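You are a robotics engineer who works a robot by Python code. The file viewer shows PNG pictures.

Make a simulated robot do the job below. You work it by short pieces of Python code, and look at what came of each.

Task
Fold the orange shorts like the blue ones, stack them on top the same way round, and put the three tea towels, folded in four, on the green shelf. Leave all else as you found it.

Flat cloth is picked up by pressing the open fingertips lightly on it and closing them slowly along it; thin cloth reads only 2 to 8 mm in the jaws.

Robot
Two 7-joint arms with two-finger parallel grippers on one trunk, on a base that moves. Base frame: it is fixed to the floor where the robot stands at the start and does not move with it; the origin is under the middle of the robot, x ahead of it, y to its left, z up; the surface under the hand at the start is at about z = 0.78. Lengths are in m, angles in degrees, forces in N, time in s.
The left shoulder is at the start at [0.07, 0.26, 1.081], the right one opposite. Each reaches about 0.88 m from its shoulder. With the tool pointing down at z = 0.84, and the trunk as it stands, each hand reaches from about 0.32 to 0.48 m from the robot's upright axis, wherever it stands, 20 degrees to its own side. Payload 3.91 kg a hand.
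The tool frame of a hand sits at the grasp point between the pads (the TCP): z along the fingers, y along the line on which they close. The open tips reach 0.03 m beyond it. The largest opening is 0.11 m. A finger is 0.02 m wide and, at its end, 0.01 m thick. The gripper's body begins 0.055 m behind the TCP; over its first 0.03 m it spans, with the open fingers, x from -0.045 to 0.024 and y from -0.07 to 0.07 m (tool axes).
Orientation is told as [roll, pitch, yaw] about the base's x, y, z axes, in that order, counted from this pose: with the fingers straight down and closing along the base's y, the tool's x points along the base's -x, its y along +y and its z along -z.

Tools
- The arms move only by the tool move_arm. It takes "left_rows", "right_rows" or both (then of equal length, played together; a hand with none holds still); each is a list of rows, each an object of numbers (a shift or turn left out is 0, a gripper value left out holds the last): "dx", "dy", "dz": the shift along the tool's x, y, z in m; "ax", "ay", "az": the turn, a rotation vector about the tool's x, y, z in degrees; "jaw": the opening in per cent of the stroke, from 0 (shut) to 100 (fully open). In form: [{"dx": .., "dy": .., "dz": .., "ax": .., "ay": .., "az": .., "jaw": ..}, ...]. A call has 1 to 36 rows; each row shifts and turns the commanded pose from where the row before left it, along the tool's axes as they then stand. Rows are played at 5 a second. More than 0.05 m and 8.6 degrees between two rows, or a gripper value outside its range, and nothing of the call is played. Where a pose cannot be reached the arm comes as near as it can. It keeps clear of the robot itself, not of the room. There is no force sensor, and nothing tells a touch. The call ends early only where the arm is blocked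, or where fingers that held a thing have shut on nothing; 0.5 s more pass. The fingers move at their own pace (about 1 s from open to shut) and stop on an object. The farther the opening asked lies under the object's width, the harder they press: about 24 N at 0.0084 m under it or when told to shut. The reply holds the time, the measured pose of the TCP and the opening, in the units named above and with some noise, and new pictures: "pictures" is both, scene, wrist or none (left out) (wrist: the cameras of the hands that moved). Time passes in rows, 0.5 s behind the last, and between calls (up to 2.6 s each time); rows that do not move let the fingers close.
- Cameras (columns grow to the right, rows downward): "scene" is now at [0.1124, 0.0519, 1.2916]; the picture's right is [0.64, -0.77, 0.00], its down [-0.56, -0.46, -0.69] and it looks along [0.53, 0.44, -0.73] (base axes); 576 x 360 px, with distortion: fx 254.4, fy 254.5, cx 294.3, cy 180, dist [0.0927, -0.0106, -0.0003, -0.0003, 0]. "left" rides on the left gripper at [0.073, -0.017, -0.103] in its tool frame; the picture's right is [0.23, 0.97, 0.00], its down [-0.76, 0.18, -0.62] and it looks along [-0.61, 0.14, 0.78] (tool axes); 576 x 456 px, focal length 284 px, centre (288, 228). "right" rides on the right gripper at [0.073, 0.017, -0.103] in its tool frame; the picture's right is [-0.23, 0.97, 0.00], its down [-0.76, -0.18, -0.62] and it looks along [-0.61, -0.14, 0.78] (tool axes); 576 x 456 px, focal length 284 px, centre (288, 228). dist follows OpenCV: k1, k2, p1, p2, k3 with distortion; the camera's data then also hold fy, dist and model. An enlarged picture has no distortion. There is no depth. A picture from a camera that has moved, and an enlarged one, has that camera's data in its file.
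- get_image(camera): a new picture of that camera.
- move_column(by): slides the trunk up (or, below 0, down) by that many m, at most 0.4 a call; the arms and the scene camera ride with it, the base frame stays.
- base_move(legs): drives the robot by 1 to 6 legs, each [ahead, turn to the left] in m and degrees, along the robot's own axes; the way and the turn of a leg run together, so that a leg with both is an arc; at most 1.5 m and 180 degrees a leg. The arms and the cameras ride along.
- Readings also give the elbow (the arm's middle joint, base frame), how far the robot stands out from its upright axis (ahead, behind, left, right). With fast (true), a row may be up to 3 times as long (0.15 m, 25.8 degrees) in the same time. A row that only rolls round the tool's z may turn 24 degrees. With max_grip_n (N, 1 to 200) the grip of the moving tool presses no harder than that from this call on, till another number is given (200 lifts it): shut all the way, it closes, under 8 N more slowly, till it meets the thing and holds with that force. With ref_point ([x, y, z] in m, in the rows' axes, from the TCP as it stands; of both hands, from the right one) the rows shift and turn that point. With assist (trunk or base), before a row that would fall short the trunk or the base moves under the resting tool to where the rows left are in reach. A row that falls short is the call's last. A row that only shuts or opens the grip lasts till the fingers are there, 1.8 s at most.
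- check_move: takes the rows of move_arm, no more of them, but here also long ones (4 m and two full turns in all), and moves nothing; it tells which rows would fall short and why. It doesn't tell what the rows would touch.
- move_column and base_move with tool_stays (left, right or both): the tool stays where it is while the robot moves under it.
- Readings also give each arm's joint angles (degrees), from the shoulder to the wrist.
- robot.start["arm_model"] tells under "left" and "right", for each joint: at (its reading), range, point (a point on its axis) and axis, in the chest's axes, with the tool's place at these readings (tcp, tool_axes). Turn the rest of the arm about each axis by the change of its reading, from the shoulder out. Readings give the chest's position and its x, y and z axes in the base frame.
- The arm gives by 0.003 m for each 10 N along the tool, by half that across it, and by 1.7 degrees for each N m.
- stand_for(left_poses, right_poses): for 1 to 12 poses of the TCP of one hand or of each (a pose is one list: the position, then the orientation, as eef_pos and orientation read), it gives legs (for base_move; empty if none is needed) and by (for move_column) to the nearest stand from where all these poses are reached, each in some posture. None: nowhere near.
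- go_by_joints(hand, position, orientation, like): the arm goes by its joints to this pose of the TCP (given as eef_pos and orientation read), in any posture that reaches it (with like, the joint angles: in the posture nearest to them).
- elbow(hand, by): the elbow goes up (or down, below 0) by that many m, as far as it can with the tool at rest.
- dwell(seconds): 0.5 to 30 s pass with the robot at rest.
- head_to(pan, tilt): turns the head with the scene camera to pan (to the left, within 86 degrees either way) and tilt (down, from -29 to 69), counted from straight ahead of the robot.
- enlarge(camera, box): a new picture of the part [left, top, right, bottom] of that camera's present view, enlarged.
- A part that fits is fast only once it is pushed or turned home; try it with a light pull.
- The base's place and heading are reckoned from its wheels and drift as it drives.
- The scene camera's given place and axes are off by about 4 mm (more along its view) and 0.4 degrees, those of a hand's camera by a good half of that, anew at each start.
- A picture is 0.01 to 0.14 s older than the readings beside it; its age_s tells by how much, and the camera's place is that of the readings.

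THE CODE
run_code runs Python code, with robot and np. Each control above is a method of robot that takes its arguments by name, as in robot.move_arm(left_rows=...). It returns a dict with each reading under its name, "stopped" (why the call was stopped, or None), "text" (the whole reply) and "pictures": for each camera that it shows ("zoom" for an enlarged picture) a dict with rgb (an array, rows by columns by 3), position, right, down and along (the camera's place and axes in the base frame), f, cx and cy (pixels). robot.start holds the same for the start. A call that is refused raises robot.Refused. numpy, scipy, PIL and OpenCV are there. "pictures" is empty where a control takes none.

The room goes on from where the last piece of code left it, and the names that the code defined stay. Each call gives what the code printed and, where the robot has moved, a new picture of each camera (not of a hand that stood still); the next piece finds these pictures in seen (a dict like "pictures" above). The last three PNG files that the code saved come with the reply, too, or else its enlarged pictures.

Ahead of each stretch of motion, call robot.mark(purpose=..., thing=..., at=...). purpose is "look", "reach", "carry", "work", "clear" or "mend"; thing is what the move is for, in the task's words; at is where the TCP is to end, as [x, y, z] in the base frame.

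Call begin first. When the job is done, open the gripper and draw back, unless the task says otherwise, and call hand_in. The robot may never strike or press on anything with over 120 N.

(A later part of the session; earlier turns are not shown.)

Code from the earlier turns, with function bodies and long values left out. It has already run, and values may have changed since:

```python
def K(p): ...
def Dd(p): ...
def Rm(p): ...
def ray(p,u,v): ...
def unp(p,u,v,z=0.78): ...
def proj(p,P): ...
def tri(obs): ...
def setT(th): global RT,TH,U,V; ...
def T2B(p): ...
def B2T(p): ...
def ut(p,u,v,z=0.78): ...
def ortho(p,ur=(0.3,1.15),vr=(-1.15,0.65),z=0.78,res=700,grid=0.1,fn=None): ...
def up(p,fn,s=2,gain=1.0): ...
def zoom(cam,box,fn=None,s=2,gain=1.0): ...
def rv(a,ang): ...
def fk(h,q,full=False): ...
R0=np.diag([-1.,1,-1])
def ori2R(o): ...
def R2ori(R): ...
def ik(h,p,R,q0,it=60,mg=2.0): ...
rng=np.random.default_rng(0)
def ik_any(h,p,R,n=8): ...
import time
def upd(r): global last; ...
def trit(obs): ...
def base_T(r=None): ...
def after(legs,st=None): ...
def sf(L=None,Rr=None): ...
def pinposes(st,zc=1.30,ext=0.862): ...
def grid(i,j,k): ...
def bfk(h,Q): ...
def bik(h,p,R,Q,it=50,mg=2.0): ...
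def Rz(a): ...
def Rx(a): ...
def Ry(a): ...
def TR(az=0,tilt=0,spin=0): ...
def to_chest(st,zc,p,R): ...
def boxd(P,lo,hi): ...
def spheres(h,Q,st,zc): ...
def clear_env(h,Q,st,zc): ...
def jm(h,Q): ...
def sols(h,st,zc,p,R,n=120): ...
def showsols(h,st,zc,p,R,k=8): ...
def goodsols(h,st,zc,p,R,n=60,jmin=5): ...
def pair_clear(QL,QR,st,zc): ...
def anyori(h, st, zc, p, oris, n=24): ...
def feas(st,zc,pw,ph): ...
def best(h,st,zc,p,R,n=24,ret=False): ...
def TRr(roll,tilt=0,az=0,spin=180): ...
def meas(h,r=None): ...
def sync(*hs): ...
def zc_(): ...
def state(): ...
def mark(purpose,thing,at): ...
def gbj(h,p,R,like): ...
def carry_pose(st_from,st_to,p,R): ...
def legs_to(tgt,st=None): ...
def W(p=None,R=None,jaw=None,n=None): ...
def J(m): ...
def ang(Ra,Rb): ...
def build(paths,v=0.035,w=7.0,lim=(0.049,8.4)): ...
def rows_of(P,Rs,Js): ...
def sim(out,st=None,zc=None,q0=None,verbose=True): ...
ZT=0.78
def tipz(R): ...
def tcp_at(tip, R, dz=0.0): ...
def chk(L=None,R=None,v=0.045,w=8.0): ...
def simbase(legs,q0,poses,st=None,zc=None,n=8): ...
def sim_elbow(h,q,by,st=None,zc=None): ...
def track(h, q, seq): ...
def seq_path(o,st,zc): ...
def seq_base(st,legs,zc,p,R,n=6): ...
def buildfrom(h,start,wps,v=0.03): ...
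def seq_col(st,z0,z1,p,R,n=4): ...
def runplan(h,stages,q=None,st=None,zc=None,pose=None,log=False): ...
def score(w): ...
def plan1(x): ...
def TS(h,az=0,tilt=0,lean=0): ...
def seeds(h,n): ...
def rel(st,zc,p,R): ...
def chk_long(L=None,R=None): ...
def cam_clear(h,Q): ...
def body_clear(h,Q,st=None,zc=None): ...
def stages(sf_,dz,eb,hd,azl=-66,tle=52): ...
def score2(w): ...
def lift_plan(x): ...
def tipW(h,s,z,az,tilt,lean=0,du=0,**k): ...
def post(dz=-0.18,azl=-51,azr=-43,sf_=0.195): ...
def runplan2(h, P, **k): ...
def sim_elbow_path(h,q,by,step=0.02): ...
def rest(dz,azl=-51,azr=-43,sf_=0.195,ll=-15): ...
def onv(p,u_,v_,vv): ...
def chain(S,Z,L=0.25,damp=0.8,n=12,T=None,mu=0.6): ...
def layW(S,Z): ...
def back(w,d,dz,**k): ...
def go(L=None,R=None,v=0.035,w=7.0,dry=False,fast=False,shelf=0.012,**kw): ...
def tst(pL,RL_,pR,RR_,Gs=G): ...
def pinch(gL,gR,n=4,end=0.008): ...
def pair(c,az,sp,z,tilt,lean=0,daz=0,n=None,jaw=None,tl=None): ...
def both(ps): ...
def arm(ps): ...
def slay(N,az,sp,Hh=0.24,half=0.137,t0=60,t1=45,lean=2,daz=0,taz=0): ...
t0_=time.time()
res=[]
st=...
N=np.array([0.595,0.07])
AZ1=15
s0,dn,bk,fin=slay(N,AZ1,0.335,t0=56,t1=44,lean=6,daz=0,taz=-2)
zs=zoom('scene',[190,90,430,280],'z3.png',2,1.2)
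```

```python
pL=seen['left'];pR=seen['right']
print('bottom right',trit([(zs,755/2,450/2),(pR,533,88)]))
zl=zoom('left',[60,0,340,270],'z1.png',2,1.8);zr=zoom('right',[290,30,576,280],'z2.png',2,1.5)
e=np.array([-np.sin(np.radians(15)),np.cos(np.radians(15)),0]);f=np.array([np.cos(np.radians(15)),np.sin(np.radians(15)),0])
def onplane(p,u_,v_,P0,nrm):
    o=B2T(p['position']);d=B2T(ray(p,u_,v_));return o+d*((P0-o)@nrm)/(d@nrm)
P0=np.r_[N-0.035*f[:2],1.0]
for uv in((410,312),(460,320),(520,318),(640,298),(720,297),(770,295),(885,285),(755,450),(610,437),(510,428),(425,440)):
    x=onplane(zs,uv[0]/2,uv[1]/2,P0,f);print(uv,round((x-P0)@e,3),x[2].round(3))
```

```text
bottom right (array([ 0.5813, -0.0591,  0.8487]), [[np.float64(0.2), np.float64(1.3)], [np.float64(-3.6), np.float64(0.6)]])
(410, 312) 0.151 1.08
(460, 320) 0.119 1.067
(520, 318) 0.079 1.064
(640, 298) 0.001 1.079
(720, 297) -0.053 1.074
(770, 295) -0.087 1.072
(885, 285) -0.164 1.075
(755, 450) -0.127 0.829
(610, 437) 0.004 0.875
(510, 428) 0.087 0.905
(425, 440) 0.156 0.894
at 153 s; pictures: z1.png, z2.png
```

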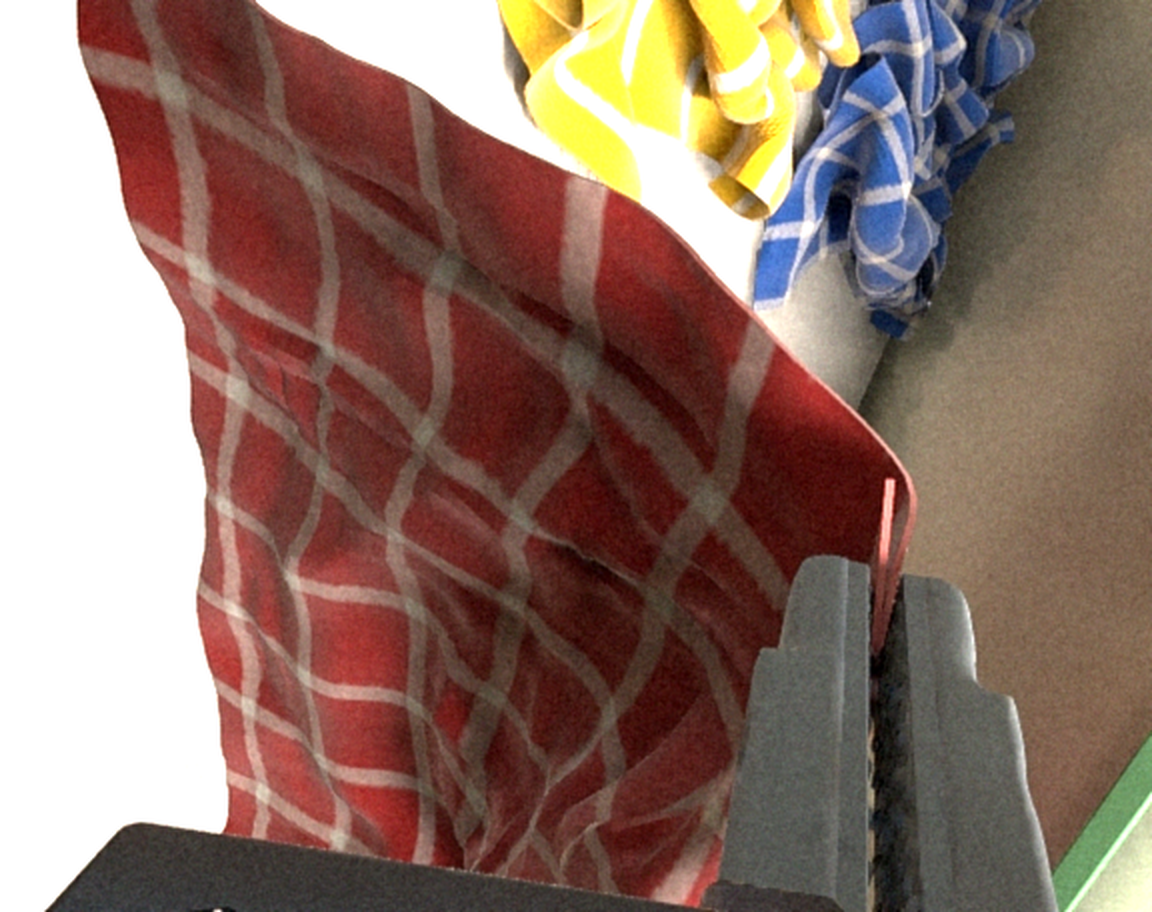

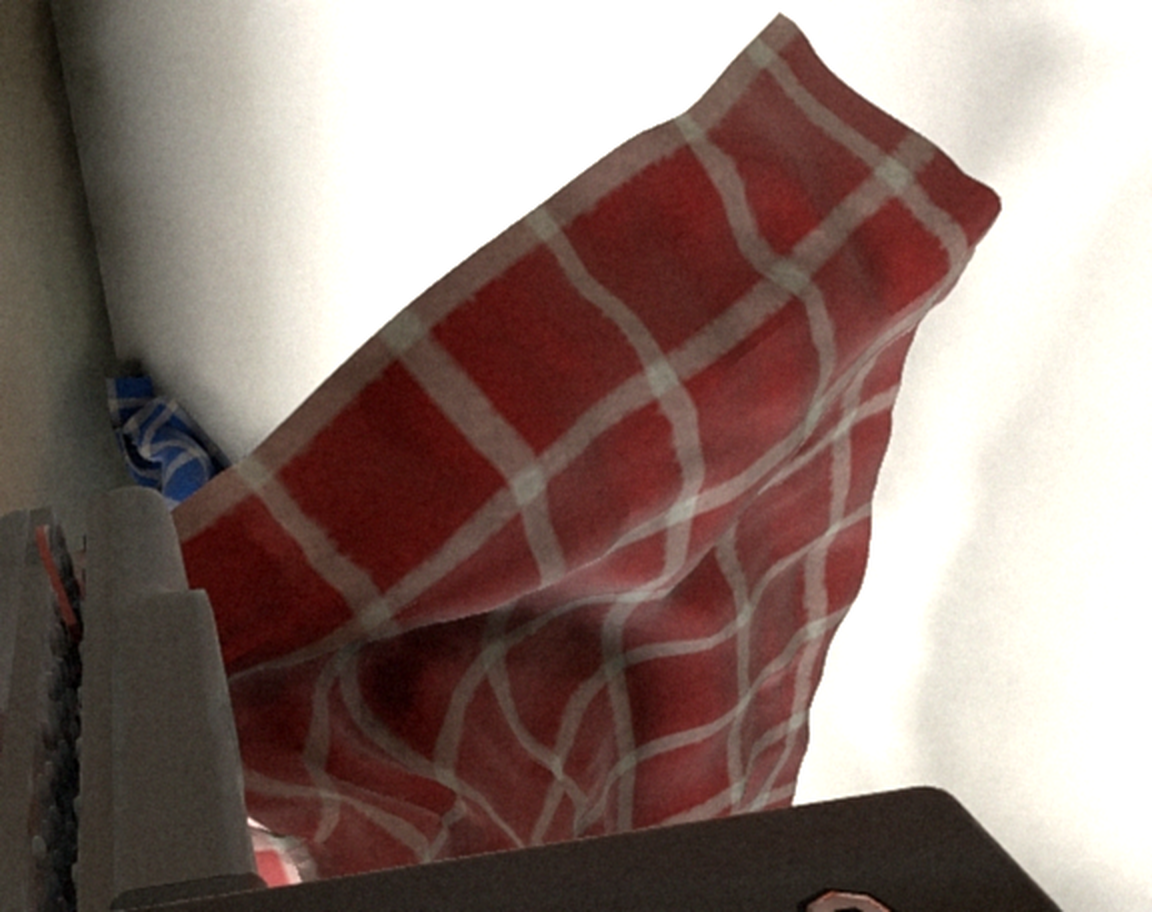

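```python
def LP(s,z,t,de=0,sp=0.345,lean=6,N_=None,az=None,taz=-2,**k):
    az=AZ1 if az is None else az;N_=N if N_ is None else N_
    f=np.array([np.cos(np.radians(az)),np.sin(np.radians(az)),0]);e=np.array([-f[1],f[0],0]);c=np.r_[N_,ZT+z]+f*s+e*de;out=[]
    for h,sg in(('left',1),('right',-1)):
        R=TS(h,az+taz,t,-sg*lean);out.append(W(c+sg*e*sp/2-R[:,2]*0.03,R,**k))
    return out
ps=[LP(-0.045,0.245,52,-0.045),LP(0.03,0.195,48,-0.02),LP(0.11,0.14,46,-0.003),LP(0.18,0.085,44)]
o=go(*both(ps),v=0.025,dry=True)
mark('work','red tea towel',ps[-1][0]['p'])
go(*both(ps),v=0.025);state()
zs=zoom('scene',[210,120,430,280],'z3.png',2,1.2)
```

```text
rows 15
 sim left ikerr 0.0002 shelf 0.149 tab 0.100 body 0.011 jm 9 qend [  62.   13. -111.   65.  -15.  -43.   38.]
 sim right ikerr 0.0003 shelf 0.092 tab 0.100 body 0.048 jm 7 qend [ 23.  -3.   7.  64.  -8. -43. -89.]
 sim pair min 0.257 at 0/16, after start 0.269
check: every row is in reach
t 156.7 base [ 0.077  0.052 10.5  ] zc 1.407 head [-0.1, 58.0]
  left [0.7042 0.2804 0.8872] dir [ 0.69  0.08 -0.72] y [0.69 0.24 0.69] open 0.0038 q [  61.   13. -109.   65.  -15.  -43.   36.] elb [0.4  0.44 1.22] shelf 0.147 err [ 0.8 -0.4  0.7]
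  right [ 0.794  -0.0572  0.8865] dir [ 0.66  0.23 -0.71] y [-0.72 -0.09 -0.69] open 0.003 q [ 23.   1.   1.  63. -10. -42. -81.] elb [ 0.37 -0.16  1.07] shelf 0.099 err [ 0.3 -0.3  0. ]
at 157 s; pictures: scene, right, left, z3.png
```

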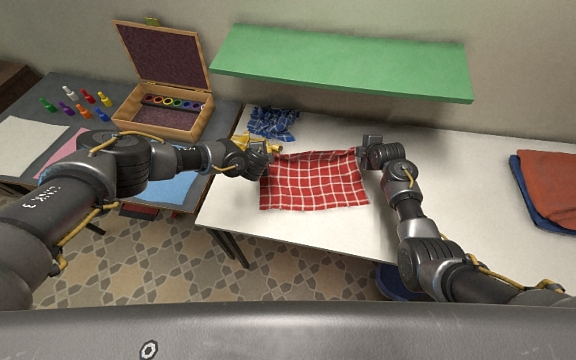

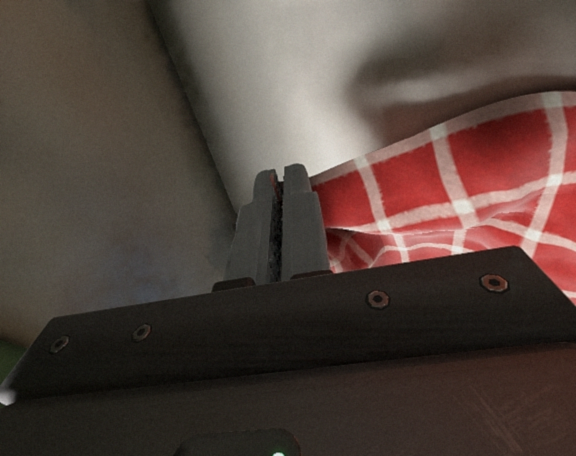

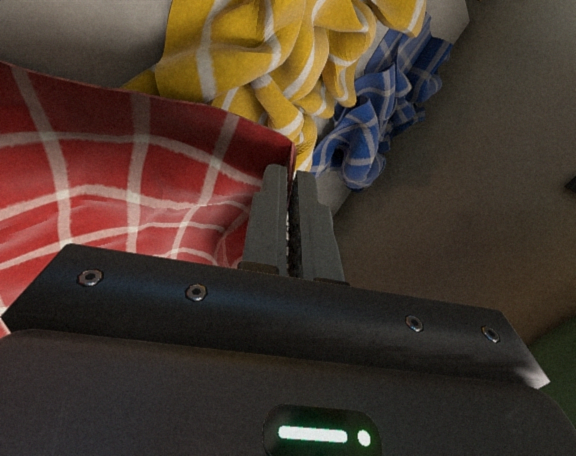

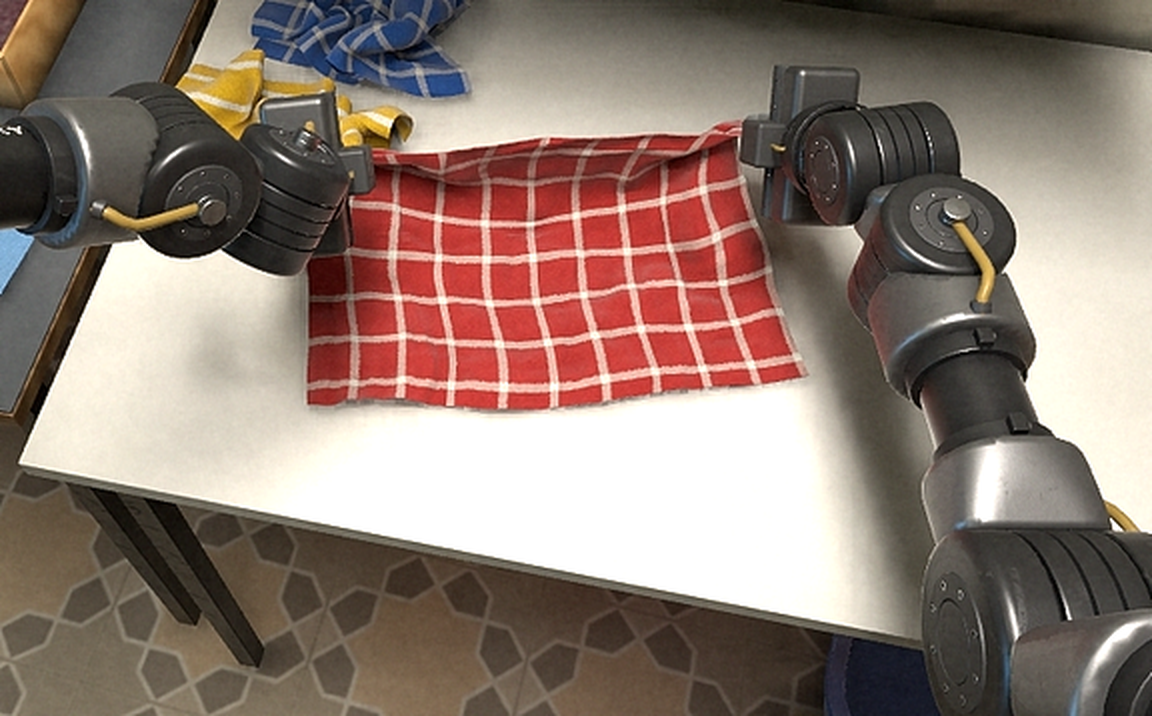

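```python
cL=ut(zs,308/2,404/2,0.784);cR=ut(zs,808/2,375/2,0.784);cM=ut(zs,553/2,407/2,0.784);print(cL,cR,cM,np.linalg.norm(cL-cR))
d=(cL-cR)[:2];AZ1=float(np.degrees(np.arctan2(-d[0],d[1])));N=(cL+cR)[:2]/2;print(AZ1,N,(cM[:2]-N)@[np.cos(np.radians(AZ1)),np.sin(np.radians(AZ1))])
ps=[LP(0.125,0.085,34,0),LP(0.07,0.06,22,0),LP(0.034,0.028,12,0)]
o=go(*both(ps),v=0.02,dry=True)
mark('work','red tea towel',ps[-1][0]['p'])
go(*both(ps),v=0.02);state()
zs=zoom('scene',[210,120,430,280],'z3.png',2,1.2)
```

```text
[0.5525 0.2654 0.784 ] [ 0.649  -0.1176  0.784 ] [0.5848 0.077  0.784 ] 0.3949699355647212
14.141792834888626 [0.60075 0.0739 ] -0.014709220821309857
rows 9
 sim left ikerr 0.0000 shelf 0.149 tab 0.092 body 0.053 jm 35 qend [ 57.  14. -97.  67. -49. -28.  46.]
 sim right ikerr 0.0000 shelf 0.099 tab 0.092 body 0.053 jm 22 qend [ 18.  -1.   8.  72. -20. -77. -78.]
 sim pair min 0.274 at 0/10, after start 0.278
check: every row is in reach
t 159.4 base [ 0.077  0.052 10.5  ] zc 1.408 head [0.0, 58.0]
  left [0.5848 0.2502 0.8374] dir [ 0.22 -0.05 -0.97] y [0.95 0.23 0.2 ] open 0.0036 q [ 57.  13. -96.  66. -50. -28.  45.] elb [0.39 0.43 1.2 ] shelf 0.214 err [ 0.  -0.9  0.2]
  right [ 0.6702 -0.0891  0.8372] dir [ 0.18  0.14 -0.97] y [-0.96 -0.18 -0.21] open 0.003 q [ 18.  -1.   8.  72. -20. -77. -78.] elb [ 0.33 -0.16  1.06] shelf 0.140 err [-0.2  0.3  0. ]
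at 159 s; pictures: scene, right, left, z3.png
```

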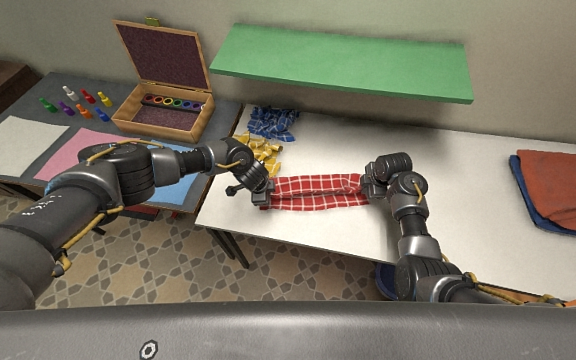

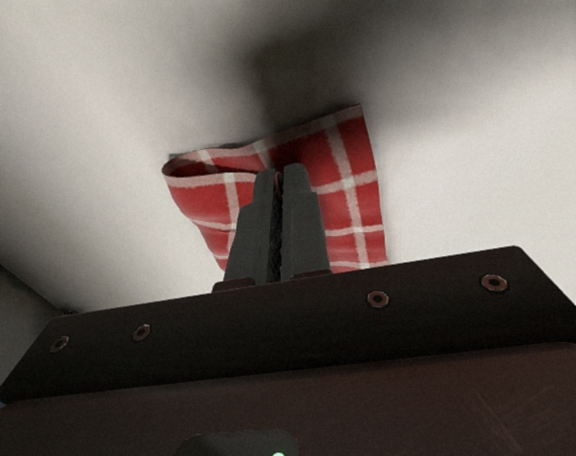

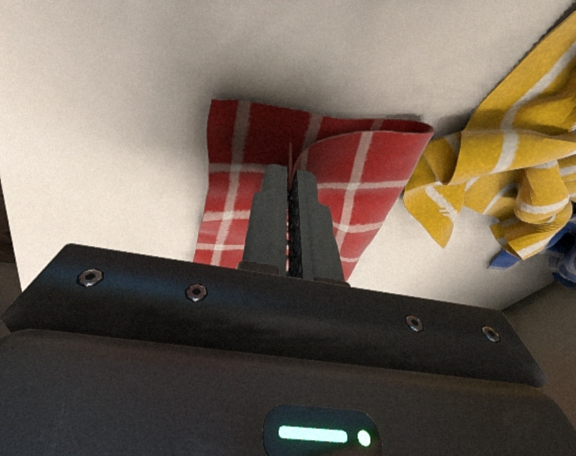

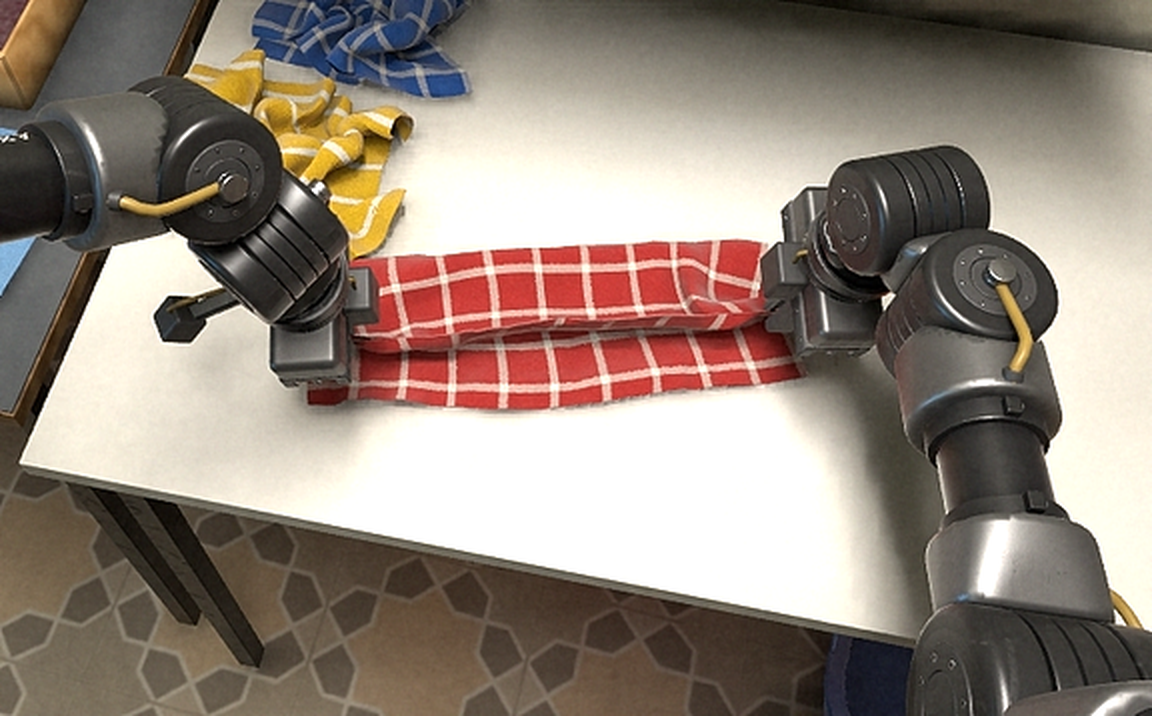

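```python
a=LP(0.024,0.018,46,0);rel1=LP(0.022,0.021,46,0,jaw=J(0.022),n=2);rel2=LP(-0.02,0.045,46,0,jaw=J(0.03),n=3);rel3=LP(-0.03,0.10,30,0,jaw=J(0.062),n=3)
o=go(*both([a,rel1,rel2,rel3]),v=0.02,dry=True)
mark('work','red tea towel',a[0]['p']);go(*both([a]),v=0.02)
mark('clear','red tea towel',rel3[0]['p']);go(*both([rel1,rel2,rel3]),v=0.02);state()
zs=zoom('scene',[210,120,430,280],'z3.png',2,1.2)
ortho(zs,ur=(0.48,0.88),vr=(-0.2,0.38),z=0.787,res=1600,grid=0.05,fn='o2.png');
```

```text
rows 13
 sim left ikerr 0.0002 shelf 0.217 tab 0.030 body 0.045 jm 15 qend [ 38.  24. -75. 102. -47. -70.  36.]
 sim right ikerr 0.0003 shelf 0.141 tab 0.029 body 0.053 jm 20 qend [ -1.  -3.  13. 105. -35. -72. -67.]
 sim pair min 0.273 at 9/14, after start 0.273
check: every row is in reach
t 163.3 base [ 0.077  0.052 10.5  ] zc 1.408 head [0.0, 58.0]
  left [0.5141 0.2332 0.9055] dir [ 0.51  0.02 -0.86] y [0.84 0.23 0.5 ] open 0.0621 q [ 41.  24. -79. 102. -49. -69.  42.] elb [0.31 0.49 1.14] shelf 0.284 err [-0.2 -0.1 -0.3]
  right [ 0.5995 -0.1072  0.906 ] dir [ 0.47  0.19 -0.86] y [-0.86 -0.13 -0.5 ] open 0.0623 q [ -1.  -3.  13. 105. -33. -73. -69.] elb [ 0.21 -0.17  1.03] shelf 0.206 err [-0.2 -0.7  0.2]
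at 163 s; pictures: scene, right, left, z3.png, o2.png
```

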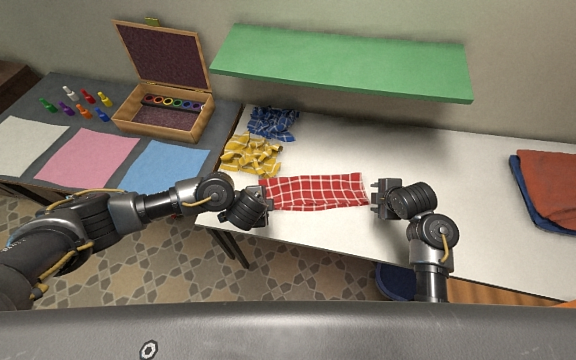

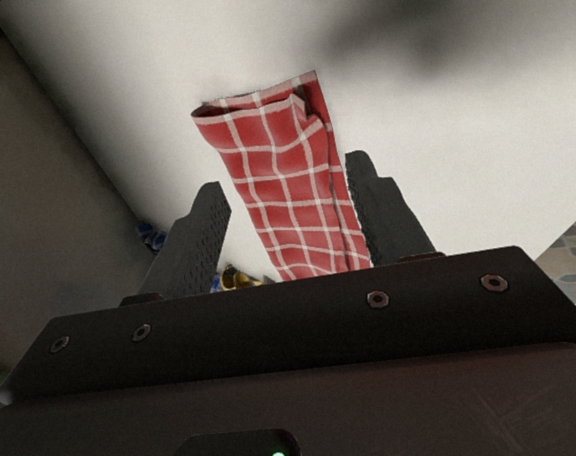

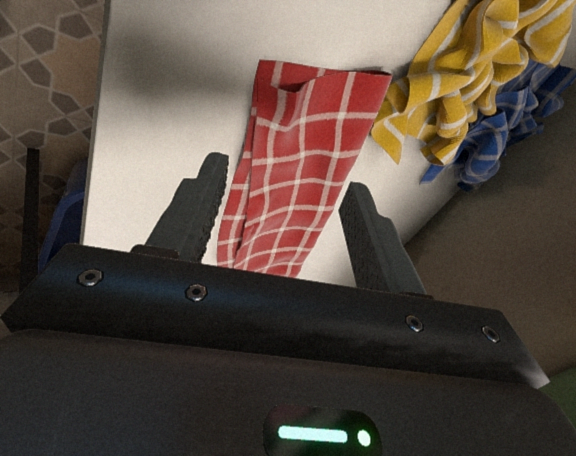

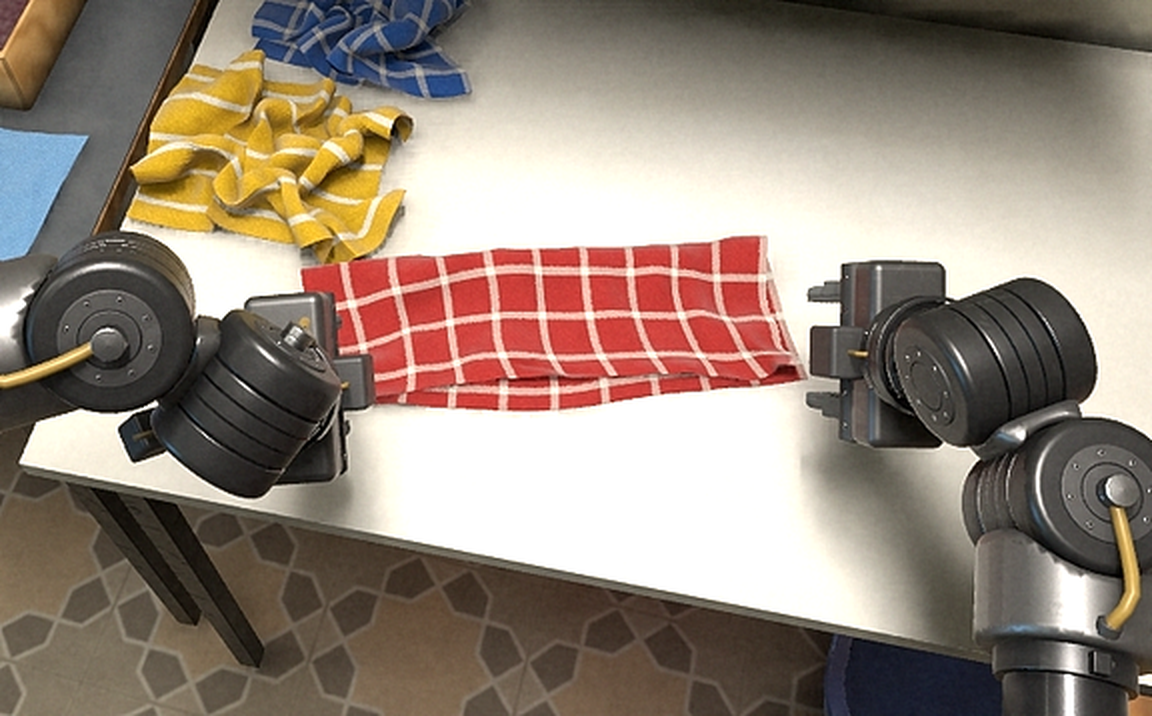

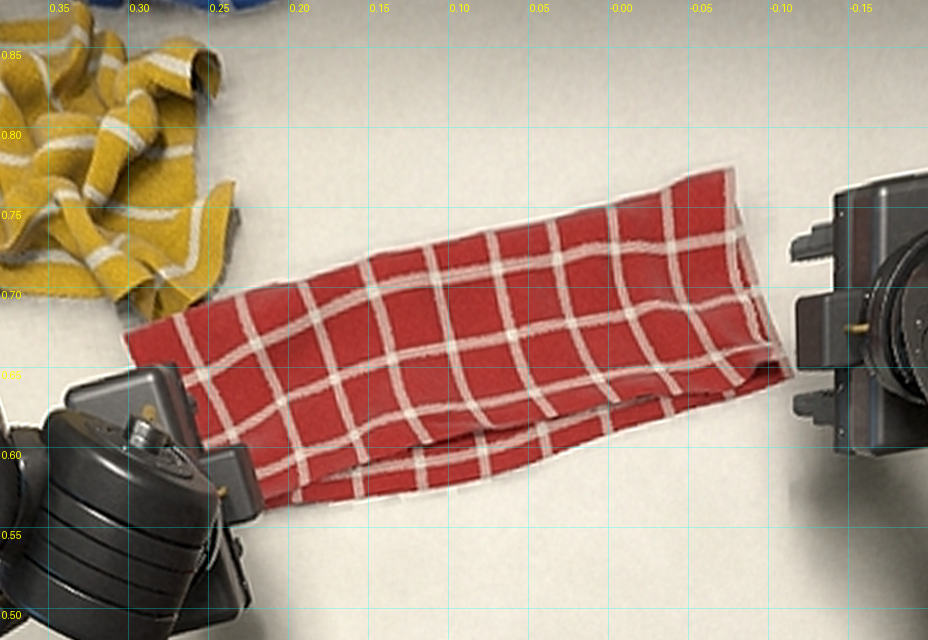

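```python
def TV(h,az,tilt,splay,roll=0):
    sg=1 if h=='left' else -1
    return Rz(az)@Ry(-tilt)@Rx(-sg*splay+roll)@R0@Rz(90*sg)
def VP(c,az,sp,z,tilt,splay,roll=0,**k):
    e=np.array([-np.sin(np.radians(az)),np.cos(np.radians(az)),0]);c=np.array([c[0],c[1],z]);out=[]
    for h,sg in(('left',1),('right',-1)):
        R=TV(h,az,tilt,splay,roll);out.append(W(c+sg*e*sp/2-R[:,2]*0.03,R,**k))
    return out
ZS=1.1225
def shelf_paths(T,az2,sp,vs,x,Lh=0.17,uend=0.875):
    spl=x['spl'];T=np.array(T);top=np.array([x['ut'],vs+x['dv']])
    pre=VP(T,az2,sp,0.885,6,spl,x['roll']);grip=VP(T,az2,sp,ZT+0.005,0,spl,x['roll'])
    m=T+(top-T)*0.45
    lift=[VP(T,az2*0.9,sp,0.87,8,spl,x['roll']),VP(m+[x['um'],0],az2*x['fa'],sp,1.06,x['tm'],spl+3,x['roll']*0.5),VP(top,az2*x['fb'],sp,ZS+Lh+0.03,x['tt'],spl+5)]
    over=VP([uend+Lh-0.005,vs],0,sp,ZS+Lh+0.025,x['tf'],spl)
    lay=[VP([uend+Lh-0.025,vs],0,sp,ZS+Lh-0.02,x['tf']-3,spl),VP([uend+0.07,vs],0,sp,ZS+0.08,(x['tf']+55)/2,spl),VP([uend,vs],0,sp,ZS+0.018,55,spl)]
    return pre,grip,lift,over,lay
def runboth(P,q=None,st=None,pose=None,log=False):
    r={h:runplan(h,P,q=None if q is None else q[h],st=st,pose=None if pose is None else pose[h],log=log) for h in('left','right')};return r
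T2=np.array([0.6645,0.0935]);AZ2=-75.5;SP2=0.098
t0_=time.time();res=[]
while time.time()-t0_<80:
    x=dict(spl=20,roll=rng.uniform(-5,12),ut=rng.uniform(0.72,0.78),dv=rng.uniform(-0.02,0.12),um=rng.uniform(-0.03,0.04),fa=rng.uniform(0.25,0.7),fb=rng.uniform(0,0.35),tm=rng.uniform(20,50),tt=rng.uniform(55,85),tf=rng.uniform(65,85))
    lg_=[[rng.uniform(0.06,0.14),rng.uniform(-30,-16)]];st=after(lg_)
    pre,grip,lift,over,lay=shelf_paths(T2,AZ2,SP2,-0.12,x)
    toP=[W(*rel(st,zc_(),w_['p'],w_['R'])) for w_ in pre]
    P=[arm([toP]),('ride',lg_),arm([grip]),arm(lift+[over]+lay)]
    wr=runplan('right',P);a=score2(wr[0])
    if a<5: continue
    wl=runplan('left',P);res.append((round(min(a,score2(wl[0])),1),round(a,1),np.round(lg_,3).tolist(),{k:round(v_,3) for k,v_ in x.items()}))
res.sort(key=lambda r:-r[0]);print(len(res))
for r_ in res[:6]:print(r_)
```

```text
137
(np.float64(3.6), np.float64(11.3), [[0.063, -18.109]], {'spl': 20, 'roll': 9.112, 'ut': 0.726, 'dv': 0.021, 'um': -0.019, 'fa': 0.384, 'fb': 0.319, 'tm': 33.582, 'tt': 79.685, 'tf': 76.893})
(np.float64(2.8), np.float64(7.7), [[0.077, -22.67]], {'spl': 20, 'roll': 11.739, 'ut': 0.745, 'dv': 0.087, 'um': 0.028, 'fa': 0.417, 'fb': 0.32, 'tm': 23.396, 'tt': 63.773, 'tf': 65.921})
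(np.float64(2.5), np.float64(9.0), [[0.066, -23.724]], {'spl': 20, 'roll': 11.034, 'ut': 0.729, 'dv': 0.017, 'um': 0.002, 'fa': 0.533, 'fb': 0.297, 'tm': 42.742, 'tt': 84.123, 'tf': 72.083})
(np.float64(1.6), np.float64(9.0), [[0.087, -19.185]], {'spl': 20, 'roll': 10.813, 'ut': 0.772, 'dv': 0.111, 'um': -0.008, 'fa': 0.385, 'fb': 0.179, 'tm': 38.118, 'tt': 75.798, 'tf': 81.397})
(np.float64(1.2), np.float64(11.1), [[0.088, -20.916]], {'spl': 20, 'roll': 10.739, 'ut': 0.746, 'dv': 0.073, 'um': -0.001, 'fa': 0.418, 'fb': 0.331, 'tm': 39.825, 'tt': 78.709, 'tf': 83.924})
(np.float64(1.0), np.float64(9.0), [[0.118, -18.563]], {'spl': 20, 'roll': 11.955, 'ut': 0.773, 'dv': 0.075, 'um': -0.0, 'fa': 0.462, 'fb': 0.349, 'tm': 38.529, 'tt': 72.269, 'tf': 81.862})
at 163 s; pictures: none, as the robot has not moved
```

```python
x=res[0][3];lg_=res[0][2];st=after(lg_)
pre,grip,lift,over,lay=shelf_paths(T2,AZ2,SP2,-0.12,x)
toP=[W(*rel(st,zc_(),w_['p'],w_['R'])) for w_ in pre]
P=[arm([toP]),('ride',lg_),arm([grip])]+[arm([w_]) for w_ in lift+[over]+lay]
r=runboth(P,log=True)
for w_ in [grip]+lift+[over]+lay:
    print([ (round(float(a)),None if b is None else b.round().astype(int).tolist()) for a,b in(best('left',st,zc_(),w_[0]['p'],w_[0]['R'],60,True),best('right',st,zc_(),w_[1]['p'],w_[1]['R'],60,True))])
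```

```text
left arm [ 0.08  0.05 10.5 ] 1.41 [ 0.     0.136  0.048 13.608  0.142] [ 67.  10. -93.  49. -70.   0. -32.] elb [0.43 0.42 1.26]
    left ride [ 0.14  0.05 -7.61] 1.41 [ 0.     0.017  0.053 13.608  0.175] [ 67.  10. -93.  49. -70.   0. -32.] elb [0.59 0.29 1.26]
    left arm [ 0.14  0.05 -7.61] 1.41 [0.006 0.009 0.053 3.    0.082] [  61.   -9. -144.   17.  -44.   40.  -15.] elb [0.54 0.18 1.21]
    left arm [ 0.14  0.05 -7.61] 1.41 [ 0.     0.019  0.053 20.283  0.106] [  68.   14. -100.   55.  -61.    4.  -20.] elb [0.59 0.32 1.26]
    left arm [ 0.14  0.05 -7.61] 1.41 [ 0.     0.039  0.053 23.799  0.18 ] [ 67.  33. -79. 109. -54. -28.  31.] elb [0.57 0.44 1.28]
    left arm [ 0.14  0.05 -7.61] 1.41 [ 0.     0.103  0.053 25.32   0.32 ] [ 69.  28. -68. 118. -21. -47.  -2.] elb [0.59 0.41 1.29]
    left arm [ 0.14  0.05 -7.61] 1.41 [ 0.     0.145  0.053 21.347  0.081] [ 80.  -2. -70.  40.  -8. -31. -13.] elb [0.61 0.21 1.36]
    left arm [ 0.14  0.05 -7.61] 1.41 [ 0.     0.106  0.053 22.711  0.089] [ 76.   1. -71.  47.  -7. -35. -12.] elb [0.61 0.23 1.33]
    left arm [ 0.14  0.05 -7.61] 1.41 [ 0.     0.051  0.053 26.404  0.119] [ 68.   7. -69.  68. -12. -49.  -7.] elb [0.6  0.27 1.28]
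    left arm [ 0.14  0.05 -7.61] 1.41 [ 0.     0.03   0.052 30.267  0.18 ] [ 59.   7. -61.  78. -25. -59.  -1.] elb [0.58 0.28 1.23]
    right arm [ 0.08  0.05 10.5 ] 1.41 [0.    0.213 0.027 8.35  0.141] [ 14. -15. -59.  79.  57. -69. -21.] elb [ 0.27 -0.05  1.06]
    right ride [ 0.14  0.05 -7.61] 1.41 [0.    0.225 0.027 8.35  0.157] [ 14. -15. -59.  79.  57. -69. -21.] elb [ 0.29 -0.11  1.06]
    right arm [ 0.14  0.05 -7.61] 1.41 [0.    0.241 0.03  5.353 0.059] [  7. -18. -39.  65.  27. -49.  -9.] elb [ 0.26 -0.09  1.06]
    right arm [ 0.14  0.05 -7.61] 1.41 [0.    0.225 0.031 6.947 0.087] [ 12. -12. -56.  80.  46. -67. -22.] elb [ 0.28 -0.12  1.06]
    right arm [ 0.14  0.05 -7.61] 1.41 [ 0.     0.173  0.028 14.901  0.164] [ 28.  11. -62. 118.  47. -91. -56.] elb [ 0.36 -0.28  1.08]
    right arm [ 0.14  0.05 -7.61] 1.41 [0.    0.186 0.026 8.634 0.281] [ 81.  37. -91. 135.   2. -89.   2.] elb [ 0.46 -0.46  1.36]
    right arm [ 0.14  0.05 -7.61] 1.41 [ 0.001  0.145  0.039 15.42   0.081] [ 79.  11. -57.  38. -22.  -6. -26.] elb [ 0.54 -0.31  1.35]
    right arm [ 0.14  0.05 -7.61] 1.41 [ 0.     0.106  0.053 35.554  0.089] [ 74.  14. -57.  47. -22. -10. -24.] elb [ 0.53 -0.33  1.32]
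    right arm [ 0.14  0.05 -7.61] 1.41 [ 0.     0.051  0.053 40.721  0.119] [ 64.  23. -56.  70. -28. -23. -16.] elb [ 0.49 -0.38  1.27]
    right arm [ 0.14  0.05 -7.61] 1.41 [ 0.     0.03   0.053 45.138  0.18 ] [ 59.  28. -54.  82. -39. -29.  -5.] elb [ 0.46 -0.41  1.25]
[(14, [38, -9, -4, 33, -6, -80, -143]), (20, [24, -3, -71, 67, 1, -58, 49])]
[(7, [73, 13, -116, 59, -51, 12, -10]), (24, [31, 1, -73, 84, -16, -75, 59])]
[(22, [60, 32, -68, 108, -62, -30, 28]), (25, [25, 10, -57, 119, 36, -90, -51])]
[(28, [43, 5, -22, 116, -55, -53, -21]), (9, [79, 37, -88, 135, -1, -89, 2])]
[(20, [77, -3, -60, 41, -5, -32, -25]), (19, [81, 12, -66, 39, -19, -3, -18])]
[(22, [73, -1, -61, 48, -5, -36, -23]), (24, [73, 13, -53, 47, -24, -11, -27])]
[(22, [61, 4, -57, 68, -7, -51, -24]), (22, [54, 13, -25, 68, -37, -33, -39])]
[(11, [56, 6, -56, 79, -21, -60, -9]), (11, [43, 8, -8, 79, -54, -49, -37])]
at 163 s; pictures: none, as the robot has not moved
```

```python
t0_=time.time();res=[]
while time.time()-t0_<80:
    x=dict(spl=rng.uniform(17,21),roll=rng.uniform(12,24),ut=rng.uniform(0.72,0.78),dv=rng.uniform(-0.02,0.1),um=rng.uniform(-0.03,0.03),fa=rng.uniform(0.3,0.7),fb=rng.uniform(0.1,0.4),tm=rng.uniform(25,50),tt=rng.uniform(65,85),tf=rng.uniform(68,82))
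    lg_=[[rng.uniform(0.07,0.14),rng.uniform(-28,-14)]];st=after(lg_)
    pre,grip,lift,over,lay=shelf_paths(T2,AZ2,SP2,-0.12,x)
    toP=[W(*rel(st,zc_(),w_['p'],w_['R'])) for w_ in pre]
    P=[arm([toP]),('ride',lg_),arm([grip]),arm(lift+[over]+lay)]
    a=score2(runplan('left',P)[0])
    if a<6: continue
    res.append((round(min(a,score2(runplan('right',P)[0])),1),round(a,1),np.round(lg_,3).tolist(),{k:round(v_,3) for k,v_ in x.items()}))
res.sort(key=lambda r:-r[0]);print(len(res))
for r_ in res[:6]:print(r_)
```

```text
375
(np.float64(12.1), np.float64(12.1), [[0.094, -17.171]], {'spl': 17.56, 'roll': 17.348, 'ut': 0.746, 'dv': 0.087, 'um': 0.011, 'fa': 0.336, 'fb': 0.334, 'tm': 37.09, 'tt': 84.417, 'tf': 78.449})
(np.float64(12.0), np.float64(12.0), [[0.071, -15.821]], {'spl': 17.589, 'roll': 16.7, 'ut': 0.778, 'dv': 0.006, 'um': 0.018, 'fa': 0.413, 'fb': 0.232, 'tm': 35.411, 'tt': 84.631, 'tf': 75.023})
(np.float64(9.6), np.float64(10.2), [[0.098, -24.651]], {'spl': 18.048, 'roll': 17.101, 'ut': 0.751, 'dv': -0.01, 'um': 0.0, 'fa': 0.434, 'fb': 0.367, 'tm': 32.216, 'tt': 77.636, 'tf': 72.62})
(np.float64(9.0), np.float64(11.9), [[0.088, -22.656]], {'spl': 18.044, 'roll': 21.128, 'ut': 0.742, 'dv': 0.067, 'um': 0.018, 'fa': 0.413, 'fb': 0.367, 'tm': 42.551, 'tt': 76.133, 'tf': 78.984})
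(np.float64(9.0), np.float64(10.4), [[0.103, -24.107]], {'spl': 17.713, 'roll': 23.681, 'ut': 0.736, 'dv': 0.096, 'um': 0.011, 'fa': 0.464, 'fb': 0.24, 'tm': 30.345, 'tt': 82.095, 'tf': 72.803})
(np.float64(9.0), np.float64(12.9), [[0.08, -25.631]], {'spl': 17.659, 'roll': 19.49, 'ut': 0.743, 'dv': 0.091, 'um': 0.007, 'fa': 0.326, 'fb': 0.291, 'tm': 33.083, 'tt': 73.441, 'tf': 70.85})
at 163 s; pictures: none, as the robot has not moved
```

```python
import inspect, time
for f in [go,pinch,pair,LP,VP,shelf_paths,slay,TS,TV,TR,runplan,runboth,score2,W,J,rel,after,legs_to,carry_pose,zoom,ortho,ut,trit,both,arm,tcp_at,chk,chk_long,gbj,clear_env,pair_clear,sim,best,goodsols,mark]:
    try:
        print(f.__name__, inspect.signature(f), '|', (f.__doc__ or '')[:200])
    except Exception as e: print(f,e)
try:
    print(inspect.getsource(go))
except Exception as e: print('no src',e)
state()
```

```text
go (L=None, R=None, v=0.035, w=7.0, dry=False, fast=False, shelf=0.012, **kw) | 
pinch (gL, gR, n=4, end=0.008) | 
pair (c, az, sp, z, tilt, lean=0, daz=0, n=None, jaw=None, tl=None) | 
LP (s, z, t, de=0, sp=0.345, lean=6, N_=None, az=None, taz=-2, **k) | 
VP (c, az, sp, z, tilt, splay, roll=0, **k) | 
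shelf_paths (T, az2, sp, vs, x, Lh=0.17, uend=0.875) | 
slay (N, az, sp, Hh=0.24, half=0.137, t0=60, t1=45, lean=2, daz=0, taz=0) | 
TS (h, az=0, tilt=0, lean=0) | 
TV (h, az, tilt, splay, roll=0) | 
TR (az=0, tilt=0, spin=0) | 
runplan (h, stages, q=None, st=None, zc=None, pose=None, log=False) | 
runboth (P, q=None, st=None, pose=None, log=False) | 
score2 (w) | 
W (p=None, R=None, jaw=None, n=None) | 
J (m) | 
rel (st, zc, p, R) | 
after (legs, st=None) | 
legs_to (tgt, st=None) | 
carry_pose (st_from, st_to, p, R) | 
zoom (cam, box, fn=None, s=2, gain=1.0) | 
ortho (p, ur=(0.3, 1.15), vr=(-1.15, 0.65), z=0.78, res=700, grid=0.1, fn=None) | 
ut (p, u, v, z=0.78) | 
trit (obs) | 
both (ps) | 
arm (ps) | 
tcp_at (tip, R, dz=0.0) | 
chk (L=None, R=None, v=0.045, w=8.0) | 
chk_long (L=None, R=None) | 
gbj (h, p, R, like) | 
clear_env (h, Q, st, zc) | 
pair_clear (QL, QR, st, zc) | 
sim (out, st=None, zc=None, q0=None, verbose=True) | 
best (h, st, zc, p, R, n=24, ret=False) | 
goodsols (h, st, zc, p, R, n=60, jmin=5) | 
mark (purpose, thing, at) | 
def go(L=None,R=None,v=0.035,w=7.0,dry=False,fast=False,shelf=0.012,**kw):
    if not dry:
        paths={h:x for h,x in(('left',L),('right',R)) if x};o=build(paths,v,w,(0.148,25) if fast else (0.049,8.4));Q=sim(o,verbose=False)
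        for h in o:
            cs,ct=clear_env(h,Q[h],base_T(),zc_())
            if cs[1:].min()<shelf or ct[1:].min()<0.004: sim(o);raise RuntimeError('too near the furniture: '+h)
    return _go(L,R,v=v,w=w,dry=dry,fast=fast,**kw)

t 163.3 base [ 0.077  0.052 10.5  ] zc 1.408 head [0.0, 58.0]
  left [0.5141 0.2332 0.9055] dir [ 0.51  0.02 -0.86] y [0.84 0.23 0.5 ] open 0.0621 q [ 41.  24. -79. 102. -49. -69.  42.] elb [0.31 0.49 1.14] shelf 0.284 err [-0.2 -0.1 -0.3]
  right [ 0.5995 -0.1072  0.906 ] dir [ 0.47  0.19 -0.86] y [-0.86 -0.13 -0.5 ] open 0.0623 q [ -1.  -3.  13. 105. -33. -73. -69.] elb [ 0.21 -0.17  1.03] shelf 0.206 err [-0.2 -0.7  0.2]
at 163 s; pictures: none, as the robot has not moved
```

```python
p=robot.get_image(camera='scene')['pictures']['scene']
ortho(p,(0.35,1.1),(-0.4,0.6),res=900,fn='o.png')
up(p,'s.png',2)
```

```text
at 163 s; pictures: o.png, s.png
```

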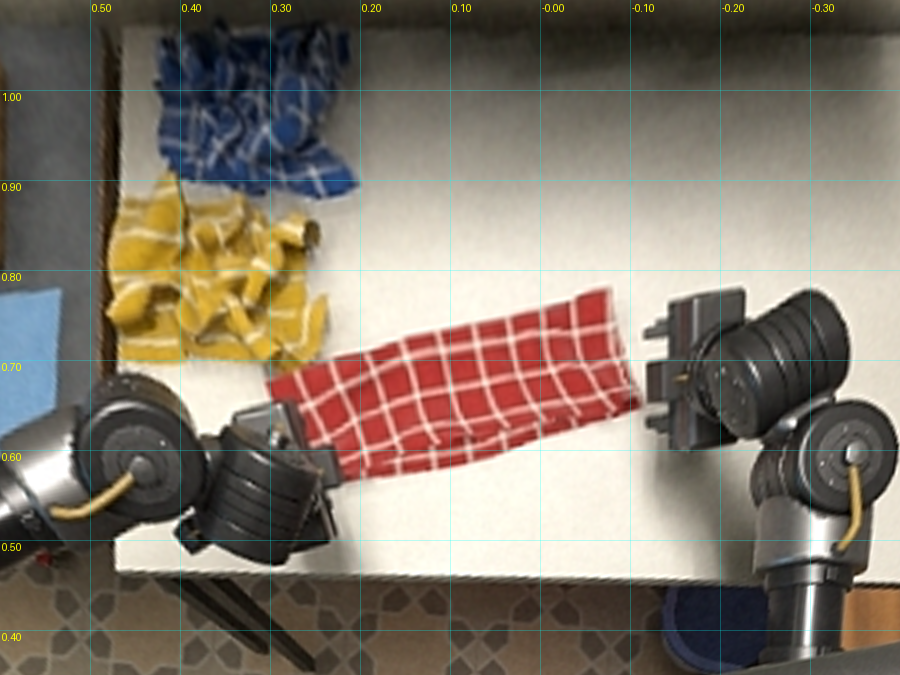

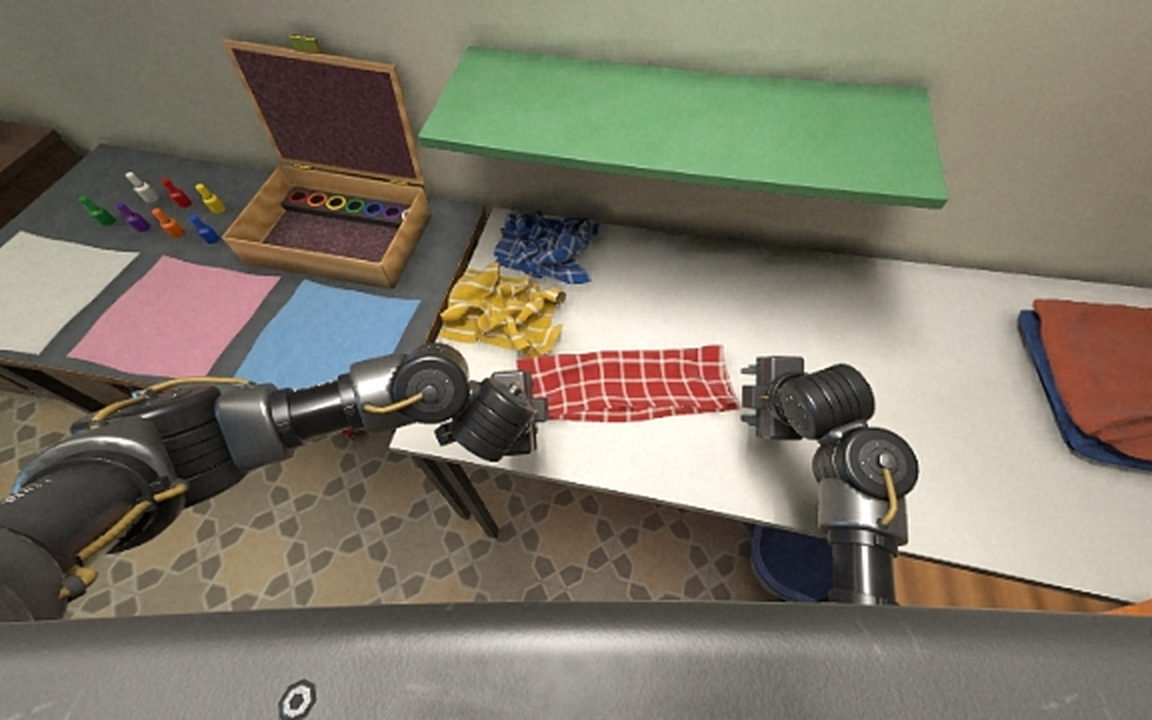

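```python
T2=[0.6645,0.0935]; AZ2=-75.5; SP2=0.098
lg_=[[0.094,-17.171]]
x={'spl':17.56,'roll':17.348,'ut':0.746,'dv':0.087,'um':0.011,'fa':0.336,'fb':0.334,'tm':37.09,'tt':84.417,'tf':78.449}
print(res[0])
pre,grip,lift,over,lay=shelf_paths(T2,AZ2,SP2,-0.12,x)
toP=[W(*rel(after(lg_),zc_(),w['p'],w['R'])) for w in pre]
print(after(lg_),[w['p'].round(3) for w in toP],[w['p'].round(3) for w in pre])
go([toP[0]],[toP[1]],dry=True)
import re
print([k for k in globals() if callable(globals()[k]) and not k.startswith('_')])
```

```text
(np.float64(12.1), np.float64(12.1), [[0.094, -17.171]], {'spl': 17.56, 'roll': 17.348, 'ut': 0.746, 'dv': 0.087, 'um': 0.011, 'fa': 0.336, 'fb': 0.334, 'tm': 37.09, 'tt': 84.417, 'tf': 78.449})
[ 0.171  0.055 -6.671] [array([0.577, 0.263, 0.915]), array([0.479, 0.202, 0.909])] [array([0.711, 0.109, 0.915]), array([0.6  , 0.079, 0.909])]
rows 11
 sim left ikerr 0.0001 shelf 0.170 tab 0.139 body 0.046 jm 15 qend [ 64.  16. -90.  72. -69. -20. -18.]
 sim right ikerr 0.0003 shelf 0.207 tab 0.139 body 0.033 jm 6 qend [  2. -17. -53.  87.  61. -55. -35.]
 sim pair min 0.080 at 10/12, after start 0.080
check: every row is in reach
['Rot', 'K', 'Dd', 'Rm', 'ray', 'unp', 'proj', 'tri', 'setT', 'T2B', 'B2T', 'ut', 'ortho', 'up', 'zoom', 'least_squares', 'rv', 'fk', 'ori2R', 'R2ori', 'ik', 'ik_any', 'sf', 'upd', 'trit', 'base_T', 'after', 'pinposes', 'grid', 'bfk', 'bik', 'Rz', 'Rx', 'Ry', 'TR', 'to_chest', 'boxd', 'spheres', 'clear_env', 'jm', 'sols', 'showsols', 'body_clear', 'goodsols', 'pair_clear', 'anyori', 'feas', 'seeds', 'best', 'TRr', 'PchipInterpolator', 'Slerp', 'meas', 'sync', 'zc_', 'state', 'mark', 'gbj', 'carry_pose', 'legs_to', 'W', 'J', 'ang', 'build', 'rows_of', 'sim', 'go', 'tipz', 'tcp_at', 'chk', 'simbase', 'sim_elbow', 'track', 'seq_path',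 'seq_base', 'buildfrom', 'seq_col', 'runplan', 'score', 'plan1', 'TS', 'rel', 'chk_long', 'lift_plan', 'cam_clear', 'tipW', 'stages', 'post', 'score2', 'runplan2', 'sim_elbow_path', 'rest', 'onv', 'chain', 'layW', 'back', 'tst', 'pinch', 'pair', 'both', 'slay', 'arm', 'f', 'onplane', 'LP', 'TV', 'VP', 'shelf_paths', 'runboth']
at 163 s; pictures: scene
```

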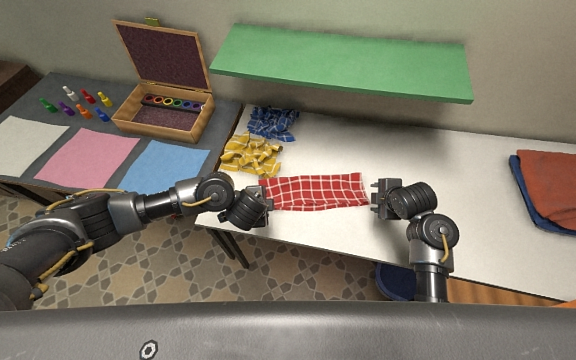

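```python
st2=after(lg_)
seq=[pre,grip]+lift+[over]+lay
Lp=[rel(st2,zc_(),s[0]['p'],s[0]['R']) for s in seq];Rp=[rel(st2,zc_(),s[1]['p'],s[1]['R']) for s in seq]
print(chk_long(Lp,Rp))
r=runboth([arm([toP]),('ride',lg_),arm([grip]),arm(lift+[over]),arm(lay)],log=True)
for s in seq: print(s[0]['p'].round(3),s[1]['p'].round(3),s[0]['R'][:,2].round(2),s[1]['R'][:,2].round(2))
```

```text
every row is in reach
    left arm [ 0.08  0.05 10.5 ] 1.41 [ 0.     0.17   0.047 15.059  0.142] [ 64.  16. -89.  72. -69. -20. -18.] elb [0.41 0.45 1.24]
    left ride [ 0.17  0.06 -6.67] 1.41 [ 0.     0.051  0.053 15.059  0.175] [ 64.  16. -89.  72. -69. -20. -18.] elb [0.61 0.34 1.24]
    left arm [ 0.17  0.06 -6.67] 1.41 [ 0.     0.034  0.053 17.893  0.08 ] [ 57.   4. -97.  44. -60. -16. -31.] elb [0.58 0.26 1.2 ]
    left arm [ 0.17  0.06 -6.67] 1.41 [ 0.     0.037  0.052 17.023  0.084] [ 72.  -2. -59.  52.   1. -41. -32.] elb [0.63 0.22 1.31]
    left arm [ 0.17  0.06 -6.67] 1.41 [ 0.     0.03   0.049 21.215  0.09 ] [ 49.   2. -52.  84.  -8. -69. -27.] elb [0.56 0.26 1.17]
    right arm [ 0.08  0.05 10.5 ] 1.41 [0.    0.216 0.033 6.561 0.14 ] [  2. -16. -53.  87.  61. -55. -34.] elb [ 0.2  -0.06  1.05]
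    right ride [ 0.17  0.06 -6.67] 1.41 [0.    0.235 0.033 6.561 0.143] [  2. -16. -53.  87.  61. -55. -34.] elb [ 0.26 -0.08  1.05]
    right arm [ 0.17  0.06 -6.67] 1.41 [0.    0.251 0.035 7.735 0.045] [ -1. -15. -40.  72.  29. -42. -11.] elb [ 0.24 -0.1   1.05]
    right arm [ 0.17  0.06 -6.67] 1.41 [0.001 0.138 0.027 8.807 0.073] [ 85.  22. -86.  60.  -9. -14.   1.] elb [ 0.55 -0.37  1.38]
    right arm [ 0.17  0.06 -6.67] 1.41 [ 0.     0.03   0.053 46.232  0.09 ] [ 76.  37. -88.  93. -26. -30.  17.] elb [ 0.5  -0.45  1.33]
[0.711 0.109 0.915] [0.6   0.079 0.909] [ 0.02 -0.1  -0.99] [ 0.58  0.06 -0.82]
[0.712 0.106 0.815] [0.6   0.077 0.81 ] [-0. -0. -1.] [ 0.55  0.14 -0.82]
[0.708 0.116 0.9  ] [0.602 0.072 0.894] [ 0.05 -0.13 -0.99] [ 0.57  0.11 -0.81]
[0.72  0.094 1.083] [ 0.671 -0.014  1.081] [ 0.44 -0.44 -0.78] [ 0.68  0.22 -0.7 ]
[0.747 0.033 1.325] [ 0.695 -0.076  1.325] [ 0.67 -0.74 -0.09] [ 0.99 -0.04 -0.09]
[ 1.012 -0.062  1.323] [ 1.012 -0.178  1.323] [ 0.93 -0.3  -0.19] [ 0.93  0.3  -0.19]
[ 0.992 -0.062  1.28 ] [ 0.992 -0.178  1.28 ] [ 0.92 -0.3  -0.24] [ 0.92  0.3  -0.24]
[ 0.919 -0.062  1.214] [ 0.919 -0.178  1.214] [ 0.88 -0.3  -0.38] [ 0.88  0.3  -0.38]
[ 0.852 -0.062  1.157] [ 0.852 -0.178  1.157] [ 0.78 -0.3  -0.55] [ 0.78  0.3  -0.55]
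at 163 s; pictures: scene
```

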